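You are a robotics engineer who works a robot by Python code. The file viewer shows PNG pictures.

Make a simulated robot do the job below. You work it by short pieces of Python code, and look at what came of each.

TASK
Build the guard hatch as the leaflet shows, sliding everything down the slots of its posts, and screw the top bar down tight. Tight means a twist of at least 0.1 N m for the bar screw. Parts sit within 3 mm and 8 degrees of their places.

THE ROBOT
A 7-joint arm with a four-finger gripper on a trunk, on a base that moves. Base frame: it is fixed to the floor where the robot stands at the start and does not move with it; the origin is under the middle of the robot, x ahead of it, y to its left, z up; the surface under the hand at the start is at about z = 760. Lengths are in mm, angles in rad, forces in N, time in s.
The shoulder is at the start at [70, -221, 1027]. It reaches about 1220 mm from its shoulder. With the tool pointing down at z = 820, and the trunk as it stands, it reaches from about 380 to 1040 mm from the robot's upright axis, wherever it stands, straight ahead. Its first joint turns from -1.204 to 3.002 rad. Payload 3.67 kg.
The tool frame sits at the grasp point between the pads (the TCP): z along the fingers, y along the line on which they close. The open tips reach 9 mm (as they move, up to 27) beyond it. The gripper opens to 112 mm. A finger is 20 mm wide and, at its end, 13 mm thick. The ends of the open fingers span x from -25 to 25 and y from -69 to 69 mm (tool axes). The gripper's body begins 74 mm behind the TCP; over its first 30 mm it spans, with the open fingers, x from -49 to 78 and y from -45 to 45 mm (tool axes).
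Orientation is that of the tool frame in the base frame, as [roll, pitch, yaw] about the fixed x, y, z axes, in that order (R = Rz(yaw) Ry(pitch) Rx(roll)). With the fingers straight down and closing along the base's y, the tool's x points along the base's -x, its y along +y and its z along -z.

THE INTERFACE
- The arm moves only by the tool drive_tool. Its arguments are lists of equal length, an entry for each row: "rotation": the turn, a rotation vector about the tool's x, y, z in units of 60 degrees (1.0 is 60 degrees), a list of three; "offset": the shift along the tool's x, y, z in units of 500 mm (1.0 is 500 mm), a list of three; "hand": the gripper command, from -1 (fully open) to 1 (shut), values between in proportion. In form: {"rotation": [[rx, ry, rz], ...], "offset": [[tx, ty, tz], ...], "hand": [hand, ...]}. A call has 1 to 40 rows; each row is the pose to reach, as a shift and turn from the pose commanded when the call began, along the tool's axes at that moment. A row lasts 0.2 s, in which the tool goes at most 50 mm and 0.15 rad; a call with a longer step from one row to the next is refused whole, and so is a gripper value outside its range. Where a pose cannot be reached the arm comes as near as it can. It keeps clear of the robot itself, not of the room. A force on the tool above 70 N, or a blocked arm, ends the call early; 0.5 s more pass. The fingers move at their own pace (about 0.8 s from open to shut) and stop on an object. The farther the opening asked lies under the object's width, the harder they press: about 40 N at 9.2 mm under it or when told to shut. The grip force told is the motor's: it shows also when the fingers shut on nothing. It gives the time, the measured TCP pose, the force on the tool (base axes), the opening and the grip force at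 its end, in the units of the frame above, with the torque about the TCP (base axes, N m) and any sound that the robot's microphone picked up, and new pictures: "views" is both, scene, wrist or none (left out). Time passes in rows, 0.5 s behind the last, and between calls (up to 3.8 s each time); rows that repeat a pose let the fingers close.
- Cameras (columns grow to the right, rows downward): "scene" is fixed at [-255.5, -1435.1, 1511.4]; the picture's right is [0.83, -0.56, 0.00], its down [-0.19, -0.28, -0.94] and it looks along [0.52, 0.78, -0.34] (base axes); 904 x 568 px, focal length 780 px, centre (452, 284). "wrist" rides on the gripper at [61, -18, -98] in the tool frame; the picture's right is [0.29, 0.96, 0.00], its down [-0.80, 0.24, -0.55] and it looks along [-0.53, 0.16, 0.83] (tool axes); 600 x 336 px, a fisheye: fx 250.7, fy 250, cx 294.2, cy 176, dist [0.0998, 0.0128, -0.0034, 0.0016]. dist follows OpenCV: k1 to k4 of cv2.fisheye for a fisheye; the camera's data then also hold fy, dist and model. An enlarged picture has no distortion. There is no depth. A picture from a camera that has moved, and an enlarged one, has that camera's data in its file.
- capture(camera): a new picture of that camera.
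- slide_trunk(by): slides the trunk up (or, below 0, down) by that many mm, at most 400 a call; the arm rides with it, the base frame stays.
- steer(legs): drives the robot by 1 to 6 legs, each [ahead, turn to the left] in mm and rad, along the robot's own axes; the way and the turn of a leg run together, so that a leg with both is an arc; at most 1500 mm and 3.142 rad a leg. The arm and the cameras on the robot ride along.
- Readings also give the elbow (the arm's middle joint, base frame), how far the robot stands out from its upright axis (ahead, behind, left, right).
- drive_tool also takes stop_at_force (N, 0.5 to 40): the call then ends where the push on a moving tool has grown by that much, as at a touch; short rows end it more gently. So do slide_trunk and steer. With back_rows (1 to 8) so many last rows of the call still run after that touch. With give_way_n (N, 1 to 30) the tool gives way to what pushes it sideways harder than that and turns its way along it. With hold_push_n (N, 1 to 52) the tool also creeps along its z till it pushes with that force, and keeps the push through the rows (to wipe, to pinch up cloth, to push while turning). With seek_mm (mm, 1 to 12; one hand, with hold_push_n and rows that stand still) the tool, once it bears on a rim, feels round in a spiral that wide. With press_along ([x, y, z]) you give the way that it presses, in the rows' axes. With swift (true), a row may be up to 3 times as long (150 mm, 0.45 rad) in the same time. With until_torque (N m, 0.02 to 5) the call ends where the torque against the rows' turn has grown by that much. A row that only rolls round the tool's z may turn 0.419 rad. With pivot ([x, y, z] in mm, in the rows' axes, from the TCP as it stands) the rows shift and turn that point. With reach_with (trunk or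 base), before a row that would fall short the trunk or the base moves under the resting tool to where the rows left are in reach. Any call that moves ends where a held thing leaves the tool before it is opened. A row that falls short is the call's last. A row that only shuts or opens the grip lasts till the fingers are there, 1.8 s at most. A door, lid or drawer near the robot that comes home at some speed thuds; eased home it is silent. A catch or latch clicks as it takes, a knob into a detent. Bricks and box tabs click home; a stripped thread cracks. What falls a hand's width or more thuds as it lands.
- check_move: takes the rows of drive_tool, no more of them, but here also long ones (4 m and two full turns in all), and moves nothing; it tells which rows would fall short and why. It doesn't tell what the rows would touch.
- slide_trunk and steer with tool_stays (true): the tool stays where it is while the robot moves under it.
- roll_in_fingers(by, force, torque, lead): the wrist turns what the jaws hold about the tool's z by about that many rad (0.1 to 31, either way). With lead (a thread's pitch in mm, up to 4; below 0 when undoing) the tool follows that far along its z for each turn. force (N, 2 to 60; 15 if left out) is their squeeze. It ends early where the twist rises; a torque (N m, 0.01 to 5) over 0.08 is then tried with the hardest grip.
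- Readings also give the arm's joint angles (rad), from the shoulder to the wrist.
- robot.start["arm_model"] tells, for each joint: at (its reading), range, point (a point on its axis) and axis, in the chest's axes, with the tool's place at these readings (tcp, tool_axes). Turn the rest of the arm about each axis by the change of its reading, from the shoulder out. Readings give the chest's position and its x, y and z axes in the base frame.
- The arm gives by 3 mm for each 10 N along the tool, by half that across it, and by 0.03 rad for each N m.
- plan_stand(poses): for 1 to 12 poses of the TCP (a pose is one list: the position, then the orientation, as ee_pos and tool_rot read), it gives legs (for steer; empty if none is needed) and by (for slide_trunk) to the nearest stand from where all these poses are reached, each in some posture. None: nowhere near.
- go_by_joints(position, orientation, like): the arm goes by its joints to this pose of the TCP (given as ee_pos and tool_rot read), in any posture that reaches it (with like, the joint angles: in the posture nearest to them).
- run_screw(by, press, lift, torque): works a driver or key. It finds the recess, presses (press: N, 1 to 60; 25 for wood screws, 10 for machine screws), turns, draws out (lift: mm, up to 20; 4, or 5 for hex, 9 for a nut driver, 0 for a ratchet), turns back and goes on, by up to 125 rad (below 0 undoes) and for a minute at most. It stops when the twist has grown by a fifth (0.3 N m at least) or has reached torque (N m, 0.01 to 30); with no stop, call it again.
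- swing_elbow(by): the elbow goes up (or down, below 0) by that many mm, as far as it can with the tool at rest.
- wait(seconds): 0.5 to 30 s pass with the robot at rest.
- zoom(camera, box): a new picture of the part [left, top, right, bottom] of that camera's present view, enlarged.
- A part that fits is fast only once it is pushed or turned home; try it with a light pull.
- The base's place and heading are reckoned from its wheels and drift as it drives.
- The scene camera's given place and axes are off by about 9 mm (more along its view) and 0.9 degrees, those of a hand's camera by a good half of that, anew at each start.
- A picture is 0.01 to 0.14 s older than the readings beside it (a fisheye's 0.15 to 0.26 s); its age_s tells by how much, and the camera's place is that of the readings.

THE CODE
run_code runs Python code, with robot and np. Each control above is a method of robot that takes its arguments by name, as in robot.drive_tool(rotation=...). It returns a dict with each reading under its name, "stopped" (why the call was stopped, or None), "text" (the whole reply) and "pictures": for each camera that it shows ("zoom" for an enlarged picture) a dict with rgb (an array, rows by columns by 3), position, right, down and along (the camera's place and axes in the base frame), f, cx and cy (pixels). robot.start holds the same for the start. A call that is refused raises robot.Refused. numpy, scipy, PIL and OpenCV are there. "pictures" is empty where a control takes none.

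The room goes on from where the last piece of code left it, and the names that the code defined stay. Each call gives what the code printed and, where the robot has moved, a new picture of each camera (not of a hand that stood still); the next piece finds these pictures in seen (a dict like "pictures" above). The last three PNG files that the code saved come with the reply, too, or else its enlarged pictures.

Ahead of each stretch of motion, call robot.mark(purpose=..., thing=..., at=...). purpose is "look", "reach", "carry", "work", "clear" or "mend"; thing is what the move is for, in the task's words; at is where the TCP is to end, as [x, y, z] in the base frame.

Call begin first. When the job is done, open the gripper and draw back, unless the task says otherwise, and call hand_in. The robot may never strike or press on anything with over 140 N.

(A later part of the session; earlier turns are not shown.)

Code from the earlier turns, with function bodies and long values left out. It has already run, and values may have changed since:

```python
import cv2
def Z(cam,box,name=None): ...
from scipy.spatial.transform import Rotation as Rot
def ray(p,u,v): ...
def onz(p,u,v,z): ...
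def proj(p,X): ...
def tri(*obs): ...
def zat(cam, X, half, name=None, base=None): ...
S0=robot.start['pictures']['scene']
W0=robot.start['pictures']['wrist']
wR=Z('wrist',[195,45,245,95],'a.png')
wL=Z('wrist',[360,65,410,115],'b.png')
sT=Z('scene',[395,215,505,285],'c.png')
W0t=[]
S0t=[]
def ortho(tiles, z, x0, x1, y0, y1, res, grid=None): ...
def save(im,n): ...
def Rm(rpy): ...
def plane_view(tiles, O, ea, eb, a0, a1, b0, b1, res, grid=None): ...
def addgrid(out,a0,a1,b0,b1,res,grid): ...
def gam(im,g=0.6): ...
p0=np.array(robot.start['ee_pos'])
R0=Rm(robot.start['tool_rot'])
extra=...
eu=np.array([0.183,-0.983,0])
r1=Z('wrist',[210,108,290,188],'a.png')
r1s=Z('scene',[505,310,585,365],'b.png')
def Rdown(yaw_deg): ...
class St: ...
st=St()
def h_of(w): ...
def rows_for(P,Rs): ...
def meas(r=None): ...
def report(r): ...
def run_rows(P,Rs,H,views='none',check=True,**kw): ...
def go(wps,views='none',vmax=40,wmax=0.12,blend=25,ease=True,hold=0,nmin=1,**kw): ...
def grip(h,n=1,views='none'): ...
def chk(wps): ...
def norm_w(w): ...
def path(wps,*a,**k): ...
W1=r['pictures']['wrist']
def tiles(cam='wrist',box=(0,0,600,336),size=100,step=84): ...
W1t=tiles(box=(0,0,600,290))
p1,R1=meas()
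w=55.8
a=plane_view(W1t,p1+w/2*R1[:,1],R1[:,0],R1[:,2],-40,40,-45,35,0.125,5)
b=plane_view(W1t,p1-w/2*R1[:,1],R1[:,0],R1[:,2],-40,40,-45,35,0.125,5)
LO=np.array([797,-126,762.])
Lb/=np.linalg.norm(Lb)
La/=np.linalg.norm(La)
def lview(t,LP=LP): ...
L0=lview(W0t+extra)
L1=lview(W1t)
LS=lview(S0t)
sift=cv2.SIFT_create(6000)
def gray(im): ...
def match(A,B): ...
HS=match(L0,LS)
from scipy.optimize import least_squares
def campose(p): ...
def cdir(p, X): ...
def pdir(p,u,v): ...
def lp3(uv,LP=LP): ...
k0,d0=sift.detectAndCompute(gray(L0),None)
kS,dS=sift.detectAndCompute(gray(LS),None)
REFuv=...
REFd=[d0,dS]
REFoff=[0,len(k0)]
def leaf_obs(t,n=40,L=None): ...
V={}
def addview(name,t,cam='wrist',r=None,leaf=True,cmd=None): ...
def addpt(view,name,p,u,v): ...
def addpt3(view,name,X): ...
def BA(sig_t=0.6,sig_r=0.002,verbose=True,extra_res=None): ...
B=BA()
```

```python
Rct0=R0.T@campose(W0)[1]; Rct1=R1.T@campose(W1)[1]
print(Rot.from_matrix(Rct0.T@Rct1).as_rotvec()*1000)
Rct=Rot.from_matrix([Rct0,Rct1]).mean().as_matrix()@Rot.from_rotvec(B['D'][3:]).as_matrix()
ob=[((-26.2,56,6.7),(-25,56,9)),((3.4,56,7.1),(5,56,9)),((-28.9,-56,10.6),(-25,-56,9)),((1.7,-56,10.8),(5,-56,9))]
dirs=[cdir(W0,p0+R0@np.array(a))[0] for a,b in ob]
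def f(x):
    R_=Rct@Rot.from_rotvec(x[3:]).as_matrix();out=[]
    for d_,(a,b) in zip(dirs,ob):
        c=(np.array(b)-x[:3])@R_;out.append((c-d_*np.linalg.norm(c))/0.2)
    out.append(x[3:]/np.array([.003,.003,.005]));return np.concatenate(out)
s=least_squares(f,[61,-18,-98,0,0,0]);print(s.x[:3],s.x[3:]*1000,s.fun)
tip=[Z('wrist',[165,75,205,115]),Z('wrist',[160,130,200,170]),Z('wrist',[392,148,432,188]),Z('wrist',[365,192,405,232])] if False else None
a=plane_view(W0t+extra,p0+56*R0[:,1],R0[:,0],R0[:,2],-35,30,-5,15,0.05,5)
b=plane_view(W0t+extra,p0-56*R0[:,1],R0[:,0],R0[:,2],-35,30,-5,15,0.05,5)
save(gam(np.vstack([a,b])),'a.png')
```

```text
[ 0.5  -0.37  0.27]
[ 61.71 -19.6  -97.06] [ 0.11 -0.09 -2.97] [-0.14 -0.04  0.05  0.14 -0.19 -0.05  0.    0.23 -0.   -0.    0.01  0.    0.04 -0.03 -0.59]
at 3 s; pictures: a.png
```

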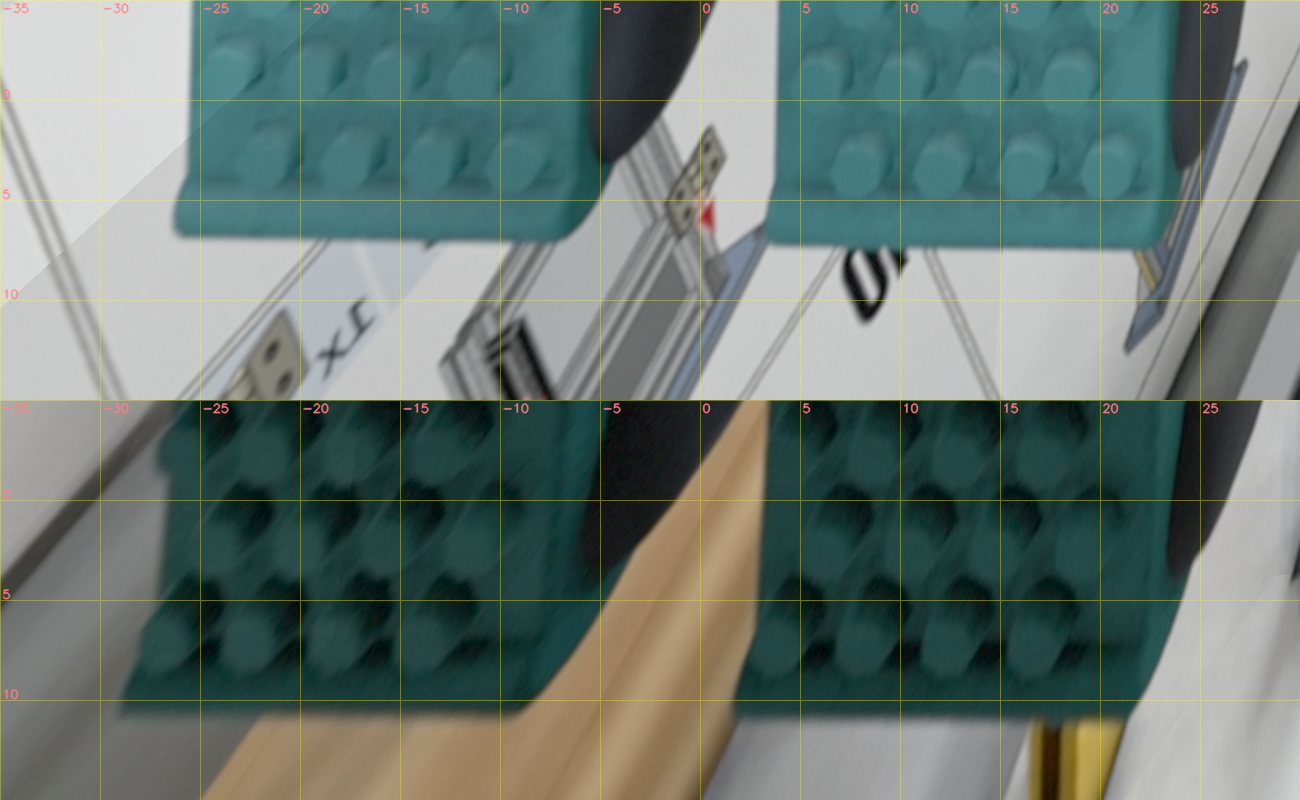

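```python
Mt=np.array([61.7,-19.6,-97.1]); Dt_tool=Mt-np.array([61,-18,-98.])
Rcg=Rot.from_matrix([Rct0,Rct1]).mean().as_matrix()
MR=Rct@Rot.from_rotvec(s.x[3:]).as_matrix()
def ex(D,C,P):
    return np.concatenate([(Rcg@D[:3]-Dt_tool)/0.8,(Rot.from_matrix(MR.T@Rcg@Rot.from_rotvec(D[3:]).as_matrix()).as_rotvec())/np.array([.004,.004,.003])])
B=BA(extra_res=ex)
def fix(p,C=None):
    # a picture with its corrected camera pose
    o,Rc=campose(p)
    if C is not None: o,Rc=C
    elif np.linalg.norm(o-S0['position'])<1: o,Rc=B['C']['S']
    else: o,Rc=o+Rc@B['D'][:3],Rc@Rot.from_rotvec(B['D'][3:]).as_matrix()
    q=dict(p);q.update(position=o,right=Rc[:,0],down=Rc[:,1],along=Rc[:,2]);return q
def fixs(t,C=None): return [fix(p,C) for p in t]
def tool_from(p):  # p: corrected picture
    o,Rc=campose(p);R=Rc@(Rcg@Rot.from_rotvec(B['D'][3:]).as_matrix()).T
    return o-R@Mt,R
tp,tR=tool_from(fix(W1));print('tool',tp,'cmd',st.p,Rot.from_matrix(tR@st.R.T).as_rotvec()*1000)
P=B['P'];rc=(P['r1a']+P['r1b']+P['r1c']+P['r1d'])/4;ax=P['r1c']+P['r1d']-P['r1a']-P['r1b'];print(rc,np.degrees(np.arctan2(ax[1],ax[0])))
```

```text
D [-1.38 -1.33  0.21] [11.6  -3.88 -0.34] +- [0.78 0.78 0.78] [2.27 2.17 2.54]
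S [-9.06 -8.41 -1.16] [-11.59  10.48   0.32] plane [-0.01 -0.03 -5.91]
{'prior': 0.73, 'view': 0.42, 'ptsW0': 0.62, 'leafW1': 0.31, 'ptsW1': 0.99, 'leafS': 0.23, 'ptsS': 0.6, 'extra': 0.14}
W0 corr [-0.17 -0.46 -0.16] [ 0.41 -0.28  0.19] | ee-cmd [0. 0. 0.]
W1 corr [0.2  0.43 0.13] [-0.92  0.98 -0.68] | ee-cmd [-0.3  2.1 -1.4]
PR [ 627.43 -219.97 1014.21] +- [0.97 1.02 1.03]
PL [ 594.48  -33.02 1014.8 ] +- [1.05 1.11 1.12]
r1a [ 777.09 -208.54  785.96] +- [1.2  1.26 1.28]
r1b [ 773.28 -179.51  786.38] +- [1.2  1.25 1.27]
r1c [ 935.76 -192.6   786.36] +- [1.32 1.28 1.35]
r1d [ 933.88 -163.06  784.58] +- [1.5  1.28 1.77]
tool [ 871.91 -180.36  913.87] cmd [ 872. -180.  915.] [3.3  1.57 0.4 ]
[ 855.   -185.93  785.82] 5.792465202489794
at 3 s; pictures: none, as the robot has not moved
```

```python
robot.mark(purpose='reach',thing='first rail',at=[868,-184.5,790])
r=go([([868,-184.3,840],Rdown(185.8),h_of(50)),[868,-184.3,791]],vmax=30,stop_at_force=None) if False else go([([868,-184.3,840],Rdown(185.8),h_of(50)),[868,-184.3,791]],vmax=30,views='wrist')
W2=r['pictures']['wrist'];tp,tR=tool_from(fix(W2));print('tool',tp,'cmd',st.p,Rot.from_matrix(tR@st.R.T).as_rotvec()*1000)
W2t=tiles(box=(170,0,600,290));addview('W2',W2t)
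save(ortho(fixs(W2t),786,790,960,-235,-135,0.2,10),'a.png')
g2=Z('scene',[500,285,610,365],'b.png')
```

```text
t=4.8 stopped: None | pos [ 869.  -183.2  790.2] err [ 1.   1.1 -0.8] rot err(mrad) [ 0.79 -1.93 -0.64] F [-0.4, 0.1, -0.3] M [0.01, 0.01, -0.02] w 49.4 g 0.0
   q [2.203, 0.185, 0.311, 1.442, -0.483, -0.855, 0.271] elbow [506.6, -304.1, 1298.6] chest [0.8, -0.8, 1028.1] ["joints allow a turn about the tool's z of: [3.491, -3.665]"]
tool [ 870.05 -183.95  788.9 ] cmd [ 868.  -184.3  791. ] [-0.32 -0.33 -0.14]
leaflet matches 250 rms px [0.42 0.5 ]
at 5 s; pictures: scene, wrist, a.png, b.png
```

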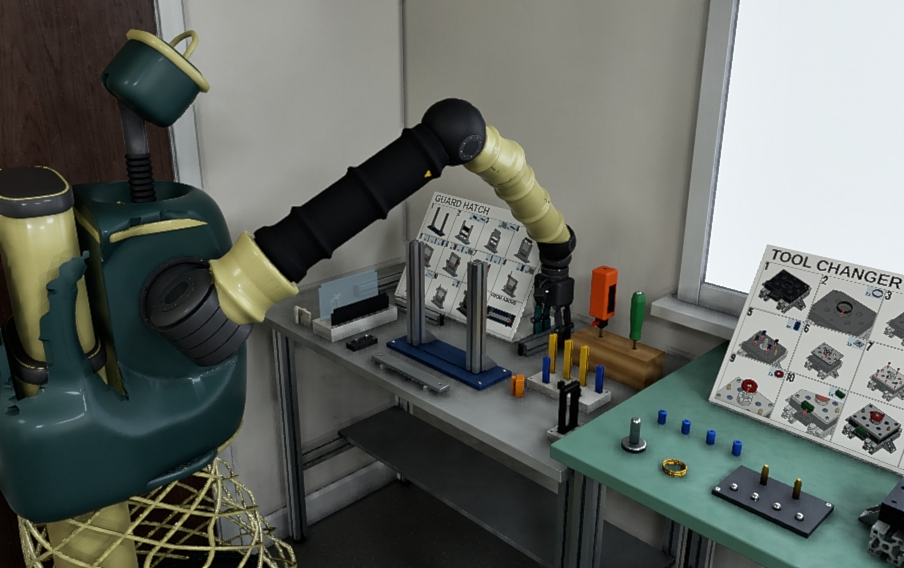

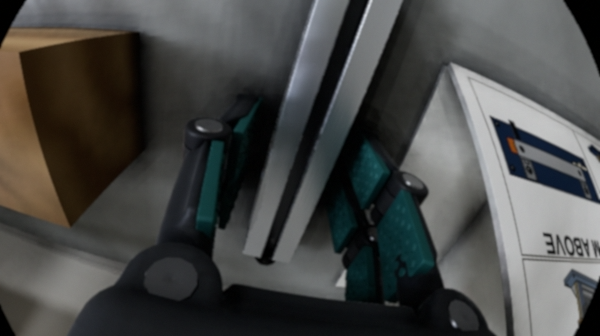

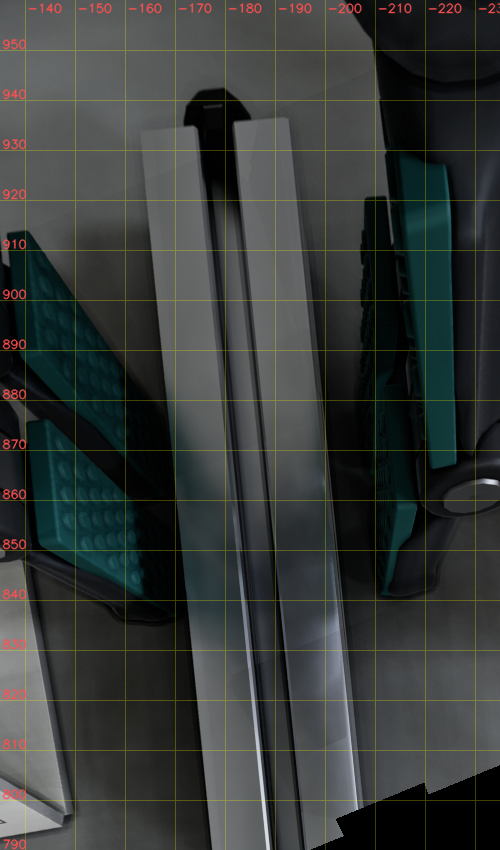

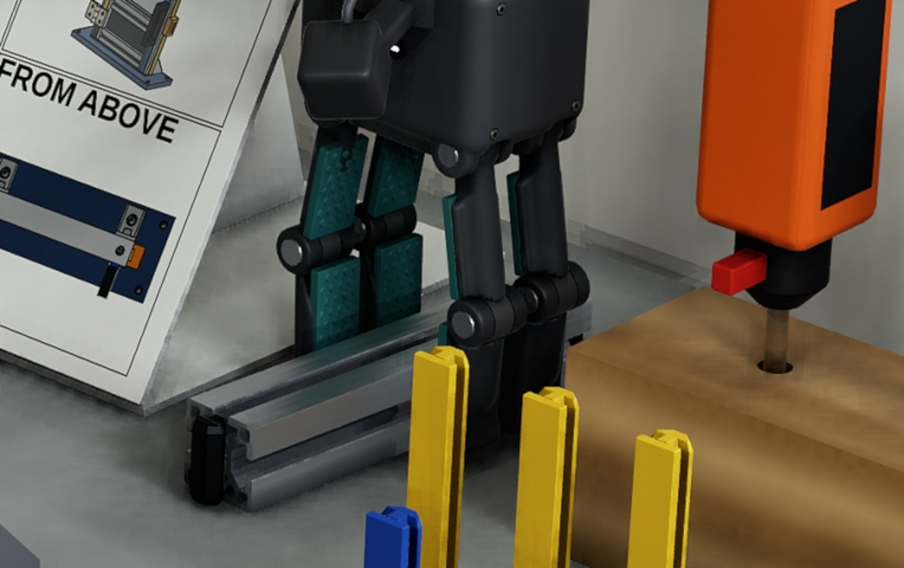

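```python
r=grip(1.0,1,views='none')
robot.mark(purpose='carry',thing='first rail',at=[613,-141,808])
P=B['P'];HC=(P['PR']+P['PL'])/2; e=P['PR']-P['PL'];e[2]=0;eu=e/np.linalg.norm(e);ev=np.array([-eu[1],eu[0],0]);ez=np.array([0,0,1.])
YAW=np.degrees(np.arctan2(-eu[1],-eu[0]));print(HC,eu,ev,YAW)
def Hp(u,v,z): return np.array([HC[0],HC[1],0])+u*eu+v*ev+z*ez
r=go([[868,-184.3,850],[850,-183,960],([790,-175,1075],Rdown(170)),(Hp(15,75,1095),Rdown(YAW))],views='both')
W3=r['pictures']['wrist'];tp,tR=tool_from(fix(W3));print('tool',tp,'cmd',st.p,Rot.from_matrix(tR@st.R.T).as_rotvec()*1000)
```

```text
t=5.7 stopped: None | pos [ 870.7 -182.8  790. ] err [ 2.7  1.5 -1. ] rot err(mrad) [ 0.79 -1.93 -0.64] F [0.2, 1.8, 0.9] M [-0.02, 0.0, 0.02] w 30.4 g 40.1
   q [2.201, 0.185, 0.311, 1.44, -0.483, -0.857, 0.271] elbow [502.6, -303.7, 1300.8] chest [0.9, -0.8, 1028.1] ['mean force: [0.23, 0.26, 0.68]', "joints allow a turn about the tool's z of: [3.491, -3.665]"]
[ 610.96 -126.5  1014.51] [ 0.17 -0.98  0.  ] [0.98 0.17 0.  ] 99.99645776796366
t=10.1 stopped: None | pos [ 688.2 -128.1 1095.6] err [0.78 0.15 0.6 ] rot err(mrad) [-0.88 -0.76  1.73] F [0.0, -0.2, -1.1] M [-0.02, -0.03, -0.01] w 30.4 g 40.5
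   q [2.861, -0.101, 0.094, 1.777, 0.077, -1.075, 1.477] elbow [249.5, -165.7, 1513.4] chest [1.0, -0.9, 1027.9] ["joints allow a turn about the tool's z of: [0.698, -5.411]"]
tool [ 687.49 -129.61 1095.09] cmd [ 687.42 -128.25 1095.  ] [-1.63 -0.56  1.68]
at 10 s; pictures: scene, wrist
```

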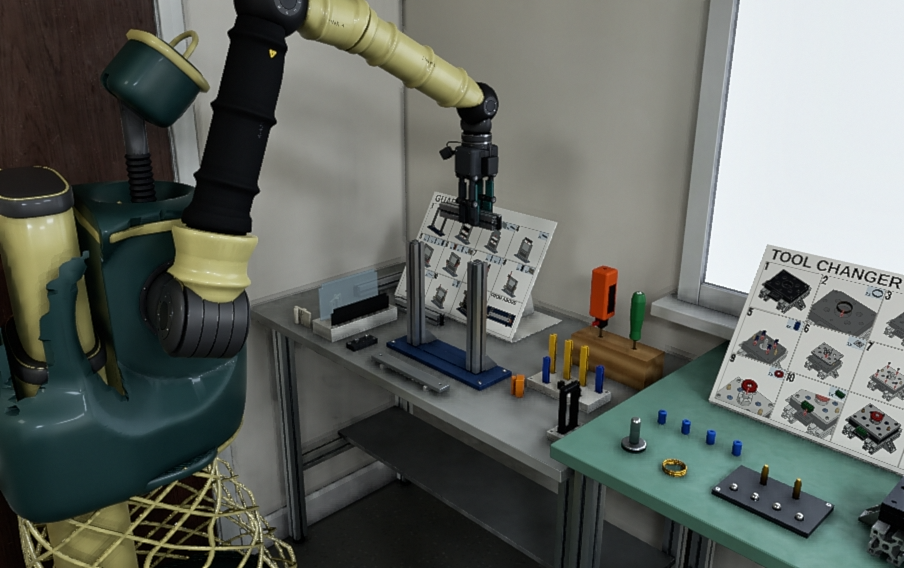

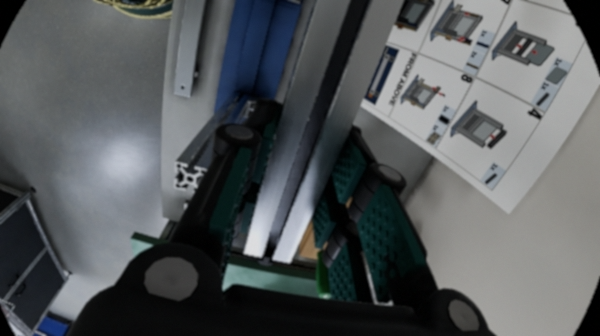

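```python
W3t=tiles(box=(150,0,560,290));addview('W3',W3t)
F3=fixs(W3t)
a=plane_view(F3,P['PR'],eu,-ev,-20,20,-20,20,0.0625,5)
b=plane_view(fix(wR,B['C']['W0']),P['PR'],eu,-ev,-20,20,-20,20,0.0625,5)
save(np.hstack([a,b]),'a.png')
# rail top in tool axes
a=plane_view(F3,tp+3*tR[:,2],tR[:,0],tR[:,1],-80,80,-25,25,0.125,5)
save(gam(a,0.7),'b.png')
s3=Z('scene',[400,190,530,280],'c.png')
```

```text
leaflet matches 1097 rms px [0.37 0.46]
at 10 s; pictures: a.png, b.png, c.png
```

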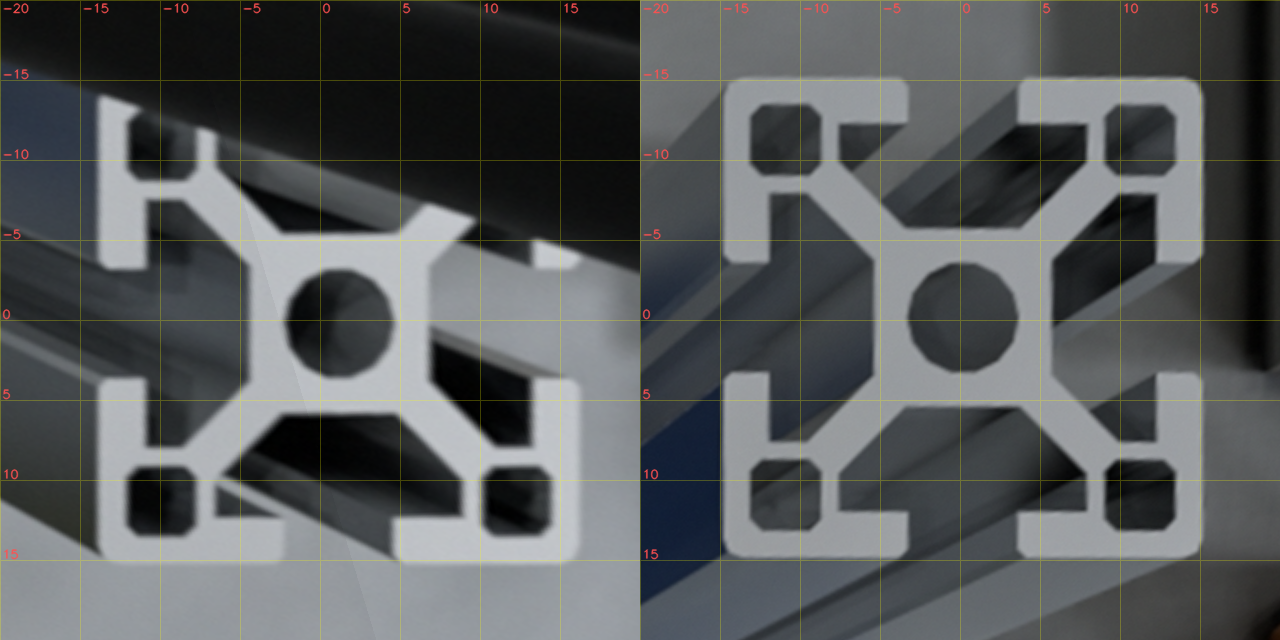

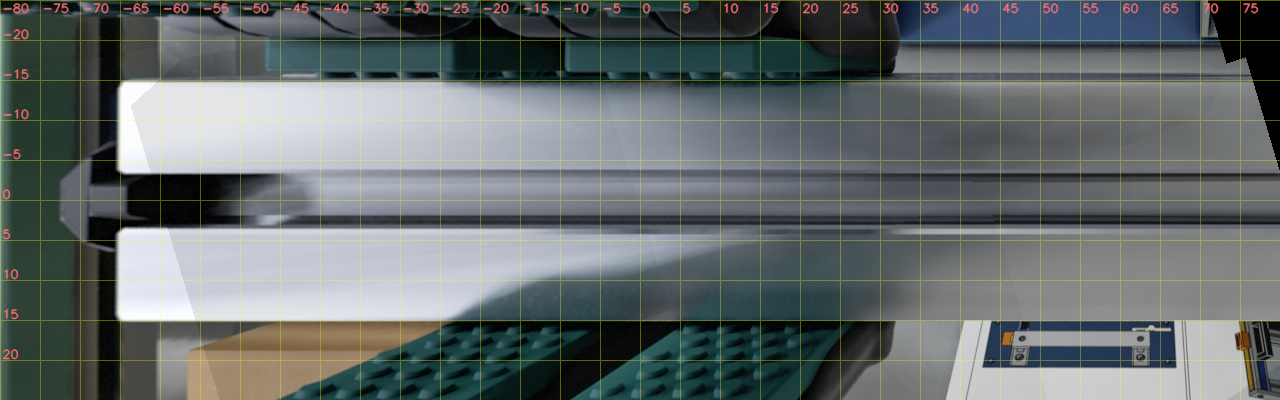

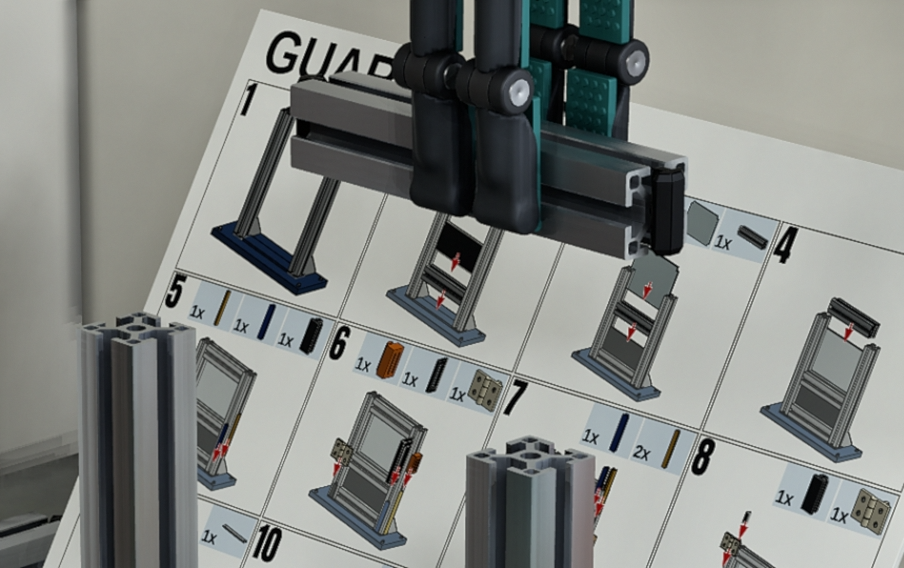

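```python
from scipy.ndimage import map_coordinates
def rot2(a): return np.array([[np.cos(a),-np.sin(a)],[np.sin(a),np.cos(a)]])
def segs_of(poly,closed=True):
    poly=np.array(poly,float);n=len(poly)
    return [(poly[i],poly[(i+1)%n]) for i in range(n if closed else n-1)]
PROF=[]
for k in range(4):
    Rk=rot2(k*np.pi/2)
    s_=segs_of([(-13.8,15),(-3.45,15),(-3.45,12.2),(-7.85,12.2),(-7.85,9.6),(-3.7,5.6),(3.7,5.6),(7.85,9.6),(7.85,12.2),(3.45,12.2),(3.45,15),(13.8,15)],False)
    s_+=[(np.array(a),np.array(b)) for a,b in [((9.6,8.85),(12.6,8.85)),((13.35,9.6),(13.35,12.6)),((12.6,13.35),(9.6,13.35)),((8.85,12.6),(8.85,9.6))]]
    PROF+=[(Rk@a,Rk@b) for a,b in s_]
PROF+=segs_of([(3.4*np.cos(a),3.4*np.sin(a)) for a in np.arange(12)*np.pi/6])
def samp(segs,ds=0.6,trim=0.3):
    Q=[];N=[]
    for a,b in segs:
        L=np.linalg.norm(b-a);t=(b-a)/L
        for s in np.linspace(trim,L-trim,max(1,int((L-2*trim)/ds))+1): Q.append(a+t*s);N.append([-t[1],t[0]])
    return np.array(Q),np.array(N)
def fit2d(t,O,ea,eb,segs,search=3,res=0.1,ang=(0,),scale=False,rot=True,sig=0.15,show=None,pad=3):
    # outline (in plane axes ea, eb about O) -> shift, turn, scale
    Q,N=samp(segs);ext=np.abs(Q).max()+search+pad
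    if len(ang)==1: lo=Q.min(0)-search-pad;hi=Q.max(0)+search+pad
    else: lo=np.array([-ext,-ext])*1.2;hi=-lo
    im=plane_view(t,O,ea,eb,lo[0],hi[0],lo[1],hi[1],res)
    g=np.log(im.astype(np.float32)+12);g=cv2.GaussianBlur(g,(0,0),sig/res)
    gx=cv2.Sobel(g,cv2.CV_32F,1,0)/8/res;gy=cv2.Sobel(g,cv2.CV_32F,0,1)/8/res
    def G(Pp,Nn):
        c=[(Pp[...,1]-lo[1])/res,(Pp[...,0]-lo[0])/res]
        return np.sqrt(sum((map_coordinates(gx[...,k],c,order=1)*Nn[...,0]+map_coordinates(gy[...,k],c,order=1)*Nn[...,1])**2 for k in range(3)))
    best=(-1,);ds=np.arange(-search,search+.01,0.25);DX=np.stack(np.meshgrid(ds,ds),-1).reshape(-1,1,2)
    sub=slice(None,None,max(1,len(Q)//150))
    for a in ang:
        R2=rot2(np.radians(a));sc=np.sqrt(G((Q[sub]@R2.T)[None]+DX,(N[sub]@R2.T)[None])).mean(1);i=sc.argmax()
        if sc[i]>best[0]: best=(sc[i],DX[i,0].copy(),np.radians(a))
    x=np.array([*best[1],best[2],1.0])
    for it,rng in enumerate((0.8,0.6,0.45,0.4)):
        R2=rot2(x[2]);Pp=x[3]*Q@R2.T+x[:2];Nn=N@R2.T;ss=np.arange(-rng,rng+.001,0.025)
        gg=G(Pp[:,None]+ss[None,:,None]*Nn[:,None],Nn[:,None]);j=gg.argmax(1);ok=(j>0)&(j<len(ss)-1);dd=ss[j];w=np.minimum(gg.max(1)/np.percentile(gg.max(1),60),1)*ok
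        Pr=Pp-x[:2];J=np.stack([Nn[:,0],Nn[:,1],(Nn[:,1]*Pr[:,0]-Nn[:,0]*Pr[:,1])*rot,(Nn*Pr).sum(1)*scale],1);ww=w.copy()
        for _ in range(5):
            dx=np.linalg.solve((J*ww[:,None]).T@J+1e-3*np.eye(4),(J*ww[:,None]).T@dd);rr=dd-J@dx;ww=w/(1+(rr/0.15)**2)
        x+=dx
    q=float(np.mean((np.abs(rr)<0.2)&(w>0.3)))
    vis=gam(im,0.7).copy();R2=rot2(x[2])
    for a,b in segs:
        pa,pb=[tuple(np.round((x[3]*R2@k+x[:2]-lo)/res*16).astype(int)) for k in (a,b)];cv2.line(vis,pa,pb,(255,0,255),1,cv2.LINE_AA,4)
    if show: save(vis,show)
    return dict(d=x[:2],ang=float(np.degrees(x[2])),s=float(x[3]),q=q,X=np.array(O)+x[0]*np.array(ea)+x[1]*np.array(eb),vis=vis)
def pr(f,n=''): print(n,'d',f['d'],'ang %.2f s %.4f q %.2f'%(f['ang'],f['s'],f['q']),f['X'])
def addpost(view,which,t=None,search=3):
    t=t or V[view]['tiles'];ft=fixs(t)
    f=fit2d(ft,B['P'][which],eu,-ev,PROF,search=search,scale=True);pr(f,view+' '+which)
    if f['q']>0.35: V[view]['pts'][which]=cdir(ft[0],f['X'])[0]
    return f
fs=[addpost('W0','PR',[wR]),addpost('W0','PL',[wL]),addpost('W3','PR')]
save(np.hstack([f['vis'] for f in fs]),'a.png')
addpt3('W2','r1c',[0,0,0]); V['W2']['pts']['r1c']=cdir(fix(W2),[936.6,-192.8,786])[0];V['W2']['pts']['r1d']=cdir(fix(W2),[933.9,-163.2,786])[0]
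B=BA(extra_res=ex)
```

```text
W0 PR d [-0.12 -0.35] ang 0.08 s 0.9995 q 0.96 [ 627.76 -219.8  1014.21]
W0 PL d [-0.25 -0.38] ang 0.01 s 1.0005 q 0.99 [ 594.81  -32.72 1014.8 ]
W3 PR d [1.05 0.16] ang 0.35 s 0.9985 q 0.39 [ 627.46 -221.04 1014.21]
D [-1.2  -1.67 -0.  ] [12.74 -4.36 -1.36] +- [0.47 0.59 0.7 ] [1.38 1.53 2.08]
S [ -6.97 -10.4    1.01] [-12.71   9.2   -0.09] plane [-0.01 -0.03 -7.08]
{'prior': 0.77, 'view': 0.38, 'ptsW0': 0.82, 'leafW1': 0.29, 'ptsW1': 0.95, 'leafS': 0.32, 'ptsS': 0.55, 'leafW2': 0.4, 'ptsW2': 0.7, 'leafW3': 0.46, 'ptsW3': 0.42, 'extra': 0.23}
W0 corr [-0.23 -0.41 -0.15] [ 0.31 -0.9   0.33] | ee-cmd [0. 0. 0.]
W1 corr [0.03 0.39 0.41] [-0.69  1.45 -0.33] | ee-cmd [-0.3  2.1 -1.4]
W2 corr [ 0.08 -0.14 -0.11] [ 0.06 -0.45  0.69] | ee-cmd [ 1.   1.1 -0.8]
W3 corr [ 0.13  0.12 -0.17] [ 0.72  0.83 -0.81] | ee-cmd [0.78 0.15 0.6 ]
PR [ 627.13 -220.14 1014.24] +- [0.59 0.63 0.9 ]
PL [ 593.98  -33.46 1014.97] +- [0.62 0.7  0.99]
r1a [ 776.28 -208.9   786.63] +- [0.7  0.68 1.07]
r1b [ 772.46 -179.91  787.01] +- [0.68 0.67 1.06]
r1c [ 934.65 -192.93  787.02] +- [0.77 0.71 1.07]
r1d [ 931.91 -163.62  786.81] +- [0.83 0.71 1.16]
at 10 s; pictures: a.png
```

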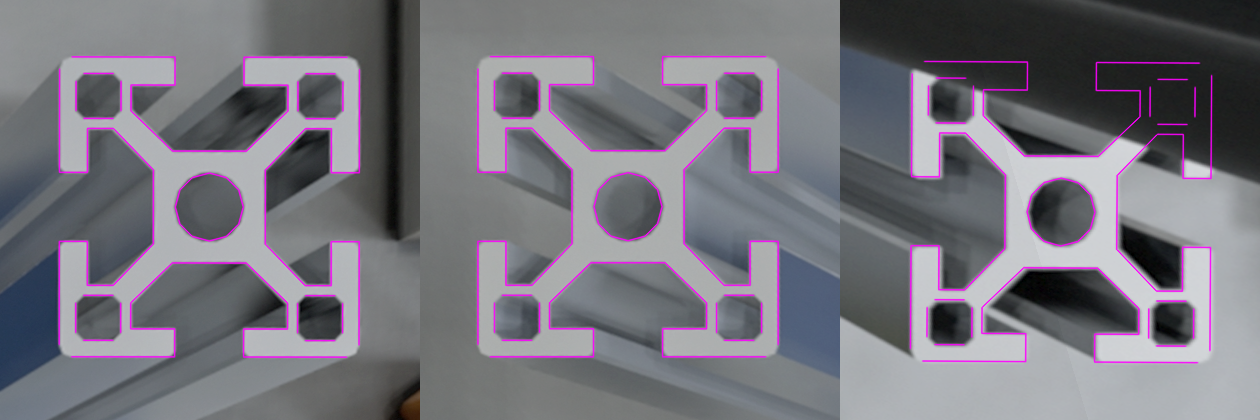

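```python
def refresh():
    global HC,eu,ev,YAW,ZT,P
    P=B['P'];HC=(P['PR']+P['PL'])/2;e=P['PR']-P['PL'];e[2]=0;eu=e/np.linalg.norm(e);ev=np.array([-eu[1],eu[0],0])
    YAW=np.degrees(np.arctan2(-eu[1],-eu[0]));ZT=HC[2];print('HC',HC,'yaw',YAW,'spacing',np.linalg.norm(e))
def toH(X): d=np.array(X)-[HC[0],HC[1],0];return np.array([d@eu,d@ev,d@ez]).T
def ex(D,C,P):
    return np.concatenate([(Rcg@D[:3]-Dt_tool)/0.8,(Rot.from_matrix(MR.T@Rcg@Rot.from_rotvec(D[3:]).as_matrix()).as_rotvec())/np.array([.004,.004,.003]),[(P['PR'][2]-P['PL'][2])/0.2]])
B=BA(0.35,0.001,extra_res=ex);refresh()
def RAILTOP(L=159.2,far_only=True):
    x0=-L/2;s=[]
    for sg in(1,-1):
        s+=[((x0,sg*3.45),(x0,sg*14.2)),((x0+1,sg*3.45),(L/2-8,sg*3.45))]
    s+=[((x0+1,15),(L/2-8,15))]
    return [(np.array(a,float),np.array(b,float)) for a,b in s]
F3=fixs(W3t);tp,tR=tool_from(F3[0])
f=fit2d(F3,tp+3*tR[:,2]+14*tR[:,0],tR[:,0],tR[:,1],RAILTOP(),search=2,show='a.png');pr(f)
Mt_=Mt
def now(views='wrist'):
    p=st.last['pictures'].get('wrist') or robot.capture(camera='wrist')['pictures']['wrist']
    tp,tR=tool_from(fix(p));st.tp,st.tR=tp,tR
    print('tool(H)',toH(tp),'err vs cmd (uvz)',toH(tp)-toH(st.p),'rot err uvz mrad',np.array([eu,ev,ez])@Rot.from_matrix(tR@st.R.T).as_rotvec()*1000)
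    return tp,tR
tp,tR=now()
```

```text
D [-1.15 -1.81 -0.09] [13.13 -5.05 -1.46] +- [0.33 0.52 0.67] [0.81 1.03 1.66]
S [ -7.92 -11.23   0.52] [-13.26   9.64  -0.2 ] plane [-0.01 -0.03 -7.21]
{'prior': 0.82, 'view': 0.55, 'ptsW0': 0.82, 'leafW1': 0.3, 'ptsW1': 0.9, 'leafS': 0.31, 'ptsS': 0.6, 'leafW2': 0.4, 'ptsW2': 0.74, 'leafW3': 0.46, 'ptsW3': 0.54, 'extra': 0.35}
W0 corr [-0.13 -0.16 -0.05] [ 0.36 -0.76  0.34] | ee-cmd [0. 0. 0.]
W1 corr [0.02 0.34 0.38] [-0.43  1.3  -0.27] | ee-cmd [-0.3  2.1 -1.4]
W2 corr [ 0.05 -0.23 -0.11] [ 0.04 -0.32  0.59] | ee-cmd [ 1.   1.1 -0.8]
W3 corr [ 0.06  0.06 -0.19] [ 0.08  0.36 -0.73] | ee-cmd [0.78 0.15 0.6 ]
PR [ 626.94 -220.08 1014.41] +- [0.42 0.46 0.85]
PL [ 593.91  -33.18 1014.48] +- [0.44 0.52 0.86]
r1a [ 776.06 -209.06  786.57] +- [0.5  0.45 0.97]
r1b [ 772.25 -180.07  786.93] +- [0.47 0.44 0.96]
r1c [ 934.48 -193.14  786.92] +- [0.55 0.48 0.94]
r1d [ 931.75 -163.82  786.67] +- [0.63 0.49 1.04]
HC [ 610.42 -126.63 1014.45] yaw 100.0198681346986 spacing 189.7920185914103
 d [ 0.37 -0.13] ang -0.00 s 1.0000 q 0.59 [ 684.79 -114.87 1092.06]
tool(H) [  15.73   75.42 1095.08] err vs cmd (uvz) [ 0.73 -0.12  0.08] rot err uvz mrad [ 0.27 -1.7   1.68]
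at 10 s; pictures: a.png
```

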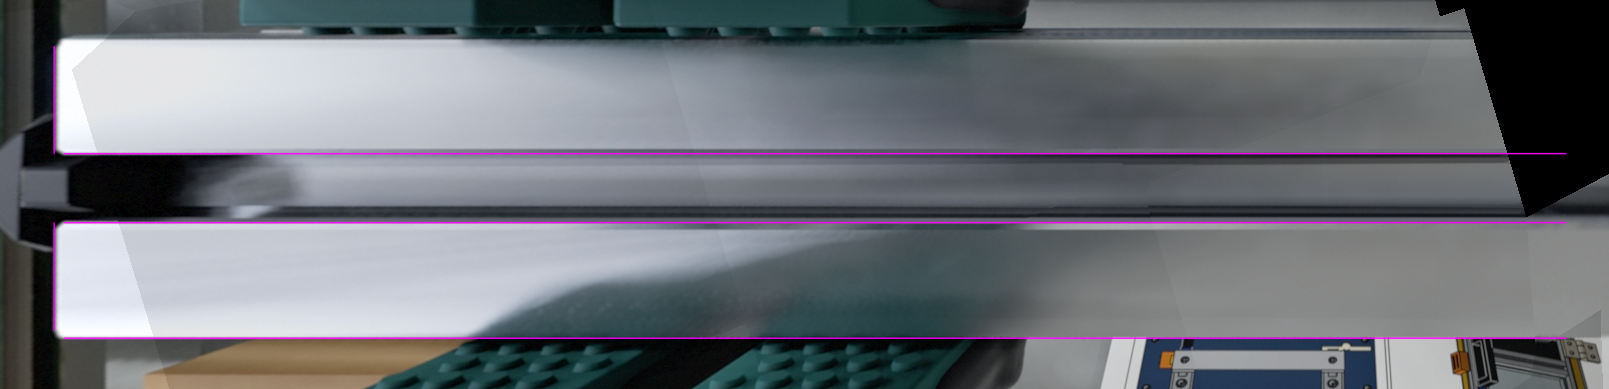

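```python
tp2,tR2=tool_from(fix(W2,B['C']['W2']))
cs=np.array([tR2.T@(P[k]-tp2) for k in('r1a','r1b','r1c','r1d')]);print(cs,cs.mean(0))
xo=cs.mean(0)[0]
robot.mark(purpose='carry',thing='first rail',at=Hp(xo,0,808).tolist())
r=go([(Hp(xo,15,1070),Rdown(YAW)),Hp(xo-0.4,0,1053)],vmax=25,views='wrist')
tp,tR=now()
s4=Z('scene',[400,215,510,285],'a.png')
```

```text
[[ 95.49 -15.29   2.17]
 [ 96.34  13.94   1.8 ]
 [-63.72 -15.53   1.91]
 [-63.99  13.92   2.15]] [16.03 -0.74  2.01]
t=11.6 stopped: None | pos [ 613.5 -141.3 1052. ] err [ 0.36  0.72 -1.  ] rot err(mrad) [-2.85 -1.11  2.32] F [0.2, 0.7, -1.1] M [-0.03, 0.03, -0.03] w 30.4 g 39.5
   q [2.948, -0.096, 0.098, 1.998, 0.087, -0.941, 1.456] elbow [206.5, -166.0, 1526.9] chest [1.0, -0.7, 1027.9] ["joints allow a turn about the tool's z of: [0.524, -5.585]"]
tool(H) [  15.28    1.82 1051.37] err vs cmd (uvz) [-0.35  1.82 -1.63] rot err uvz mrad [ 1.03 -1.37  4.33]
at 12 s; pictures: scene, wrist, a.png
```

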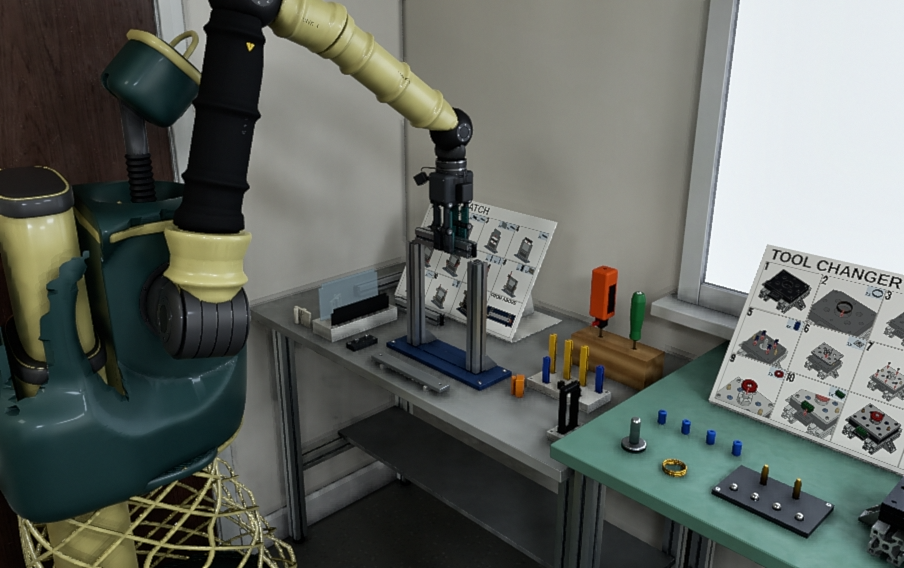

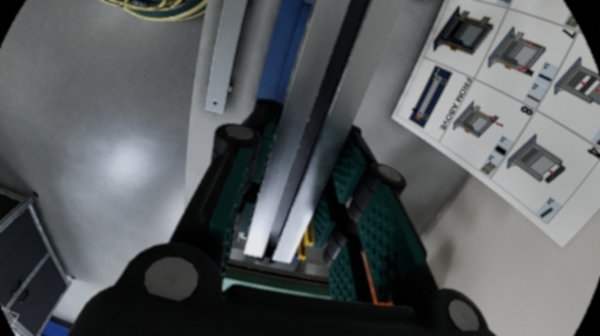

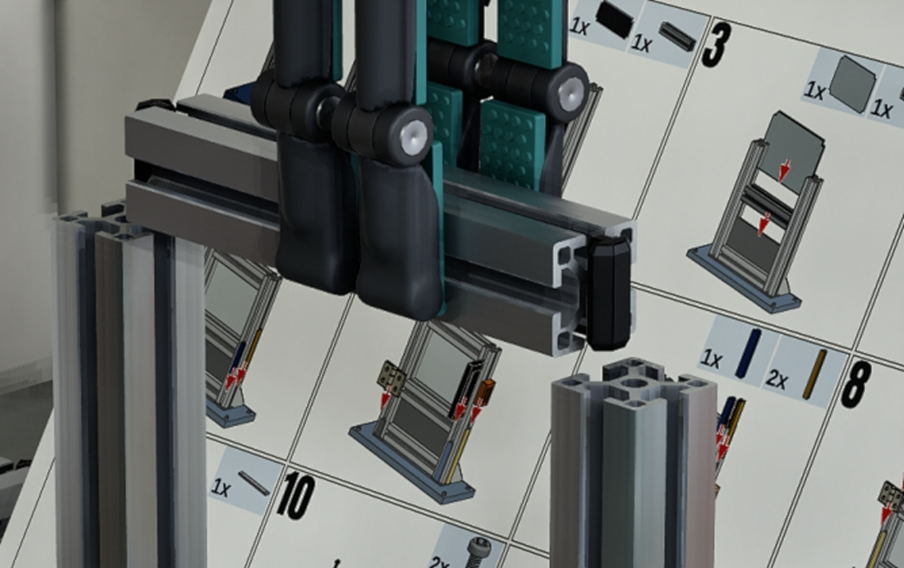

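```python
def nudge(tp_goal,R_goal=None,gain=1.0,views='wrist',**kw):
    # command so that the measured tool (st.tp, st.tR) comes to the goal
    p=st.p+gain*(np.array(tp_goal)-st.tp)
    R=st.R if R_goal is None else Rot.from_rotvec(gain*Rot.from_matrix(R_goal@st.tR.T).as_rotvec()).as_matrix()@st.R
    kw.setdefault('vmax',10)
    r=go([(p,R)],views=views,**kw);now();return r
r=nudge(Hp(15.8,0,1048.5),Rdown(YAW))
s4=Z('scene',[400,215,510,285],'a.png')
```

```text
t=12.1 stopped: None | pos [ 612.5 -142.6 1049.5] err [ 1.06  0.25 -0.63] rot err(mrad) [-5.83 -3.67 -0.34] F [-0.2, -0.2, -1.3] M [-0.04, -0.02, -0.01] w 30.4 g 40.3
   q [2.948, -0.098, 0.094, 2.005, 0.091, -0.935, 1.459] elbow [204.1, -165.6, 1526.2] chest [0.9, -0.8, 1027.9] ["joints allow a turn about the tool's z of: [0.524, -5.585]"]
tool(H) [  17.52   -0.81 1048.6 ] err vs cmd (uvz) [ 1.37  1.01 -1.53] rot err uvz mrad [-0.11 -5.38 -0.78]
at 12 s; pictures: scene, wrist, a.png
```

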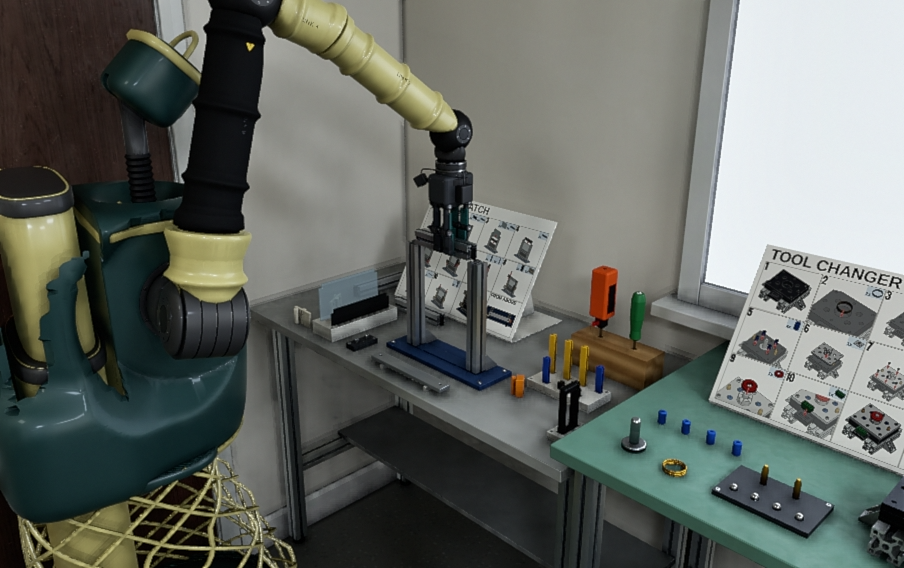

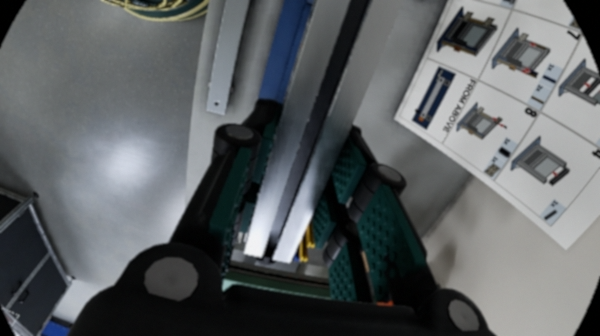

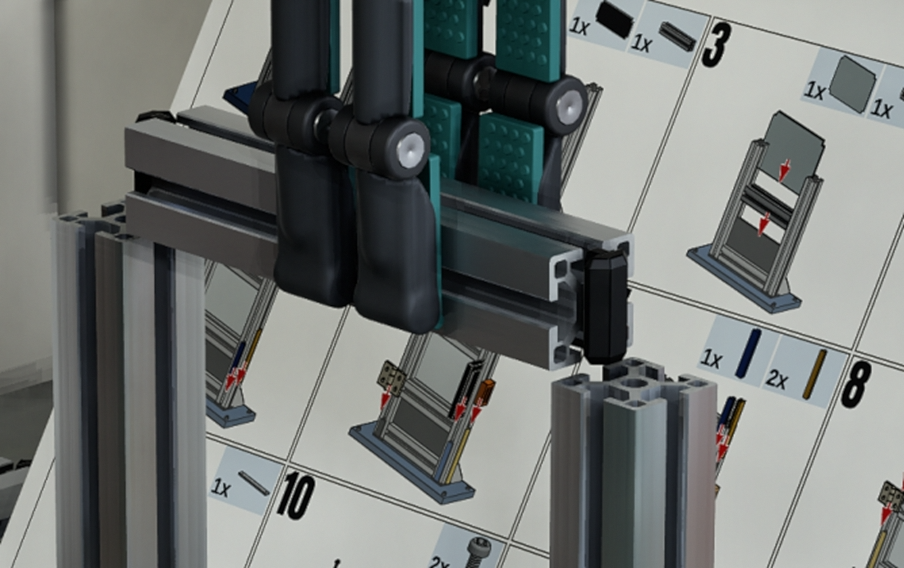

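```python
def leafX(a):
    nL=np.cross(La,Lb);pl=B['pl'];n_=nL+pl[0]*La+pl[1]*Lb;O=LO+pl[2]*nL
    o0,R0_=B['C']['W0'];d=a@R0_.T
    return o0+d*(((O-o0)@n_)/(d@n_))[:,None]
def vis_box(p,Xs,m=8):
    uv=proj(p,Xs);c=(np.array(Xs)-p['position'])@np.array(p['along'])
    ok=(c>0)&(uv[:,0]>0)&(uv[:,0]<600)&(uv[:,1]>0)&(uv[:,1]<290)
    if ok.sum()==0: return None
    uv=uv[ok];return (int(max(0,uv[:,0].min()-m)),int(max(0,uv[:,1].min()-m)),int(min(600,uv[:,0].max()+m)),int(min(336,uv[:,1].max()+m)))
LG=np.array([LO+La*a+Lb*b for a in np.linspace(10,410,12) for b in np.linspace(10,300,10)])
def locate(name=None,posts=(),t=None):
    p=st.last['pictures'].get('wrist') or robot.capture(camera='wrist')['pictures']['wrist']
    pf=fix(p);o,Rc=campose(pf);Xs=[];Ds=[];Ws=[]
    bx=vis_box(pf,LG);lo=None
    if t is None: t=tiles(box=bx) if bx else []
    if len(t): lo=leaf_obs(t)
    if lo is not None: Xs+=list(leafX(lo[0]));Ds+=list(lo[1]);Ws+=[0.15]*len(lo[1])
    pts={}
    for w in posts:
        z=zat('wrist',P[w],int(max(22,250*26/np.linalg.norm(P[w]-o))),base=pf);zf=fix(z)
        f=fit2d([zf],P[w],eu,-ev,PROF,search=3,scale=True);pr(f,w)
        if f['q']>0.3: Xs.append(P[w]);Ds.append(cdir(zf,f['X'])[0]);Ws.append(0.08);pts[w]=Ds[-1]
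    Xs=np.array(Xs).reshape(-1,3);Ds=np.array(Ds).reshape(-1,3);Ws=np.array(Ws)
    def f(x):
        c=(Xs-o-x[:3])@(Rot.from_rotvec(x[3:]).as_matrix()@Rc);d=np.linalg.norm(c,axis=1,keepdims=True)
        return np.concatenate([((c-Ds*d)/Ws[:,None]).ravel(),x[:3]/0.6,x[3:]/0.002])
    s=least_squares(f,np.zeros(6),x_scale=[1,1,1,.003,.003,.003]);C=(o+s.x[:3],Rot.from_rotvec(s.x[3:]).as_matrix()@Rc)
    if name and len(t):
        V[name]=dict(cam='wrist',G=campose(p),tiles=None,leaf=lo,pts=pts,ee=meas(),cmd=(st.p.copy(),st.R.copy()),q=st.last['joint angles'],chest=st.last['chest position'])
    t0,_=tool_from(pf);st.C=C;st.tp,st.tR=tool_from(fix(p,C));Hm=np.array([eu,ev,ez])
    print('vision tool(H)',toH(st.tp),'| camdata',toH(t0),'| ee',toH(meas()[0]),'| cmd',toH(st.p),'| rot vs cmd',Hm@Rot.from_matrix(st.tR@st.R.T).as_rotvec()*1000,'rot corr',Hm@s.x[3:]*1000,'rms %.2f'%np.sqrt(np.mean(s.fun**2)))
    return t
t=locate('W4')
def box_edges(O,A,x,y,z):
    c=[np.array(O)+A@np.array([a,b,c_]) for a in x for b in y for c_ in z]
    return [(c[i],c[j]) for i in range(8) for j in range(i) if bin(i^j).count('1')==1]
def overlay(p,edges,col=(255,0,255),im=None,k=1):
    im=(cv2.resize(p['rgb'],None,fx=k,fy=k,interpolation=cv2.INTER_CUBIC) if im is None else im).copy()
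    for a,b in edges:
        uv=np.round(((proj(p,[a,b])+0.5)*k-0.5)*16).astype(int);cv2.line(im,tuple(uv[0]),tuple(uv[1]),col,1,cv2.LINE_AA,4)
    return im
HA=np.array([eu,ev,ez]).T
def post_edges(): return sum([box_edges(P[w],HA,(-15,15),(-15,15),(-60,0)) for w in('PR','PL')],[])
sf=fix(s4)
im=overlay(sf,box_edges(st.tp,st.tR,(16-79.6,16+79.6),(-15,15),(2,32)),k=2);im=overlay(sf,post_edges(),(0,255,0),im,k=2);save(im[100:950,60:1500],'a.png')
```

```text
leaflet matches 1183 rms px [0.34 0.43]
vision tool(H) [  17.      0.47 1050.42] | camdata [  17.52   -0.81 1048.6 ] | ee [  16.09   -0.74 1049.5 ] | cmd [  16.15   -1.82 1050.13] | rot vs cmd [ 0.98 -3.05  5.83] rot corr [1.07 2.33 6.61] rms 0.59
at 12 s; pictures: a.png
```

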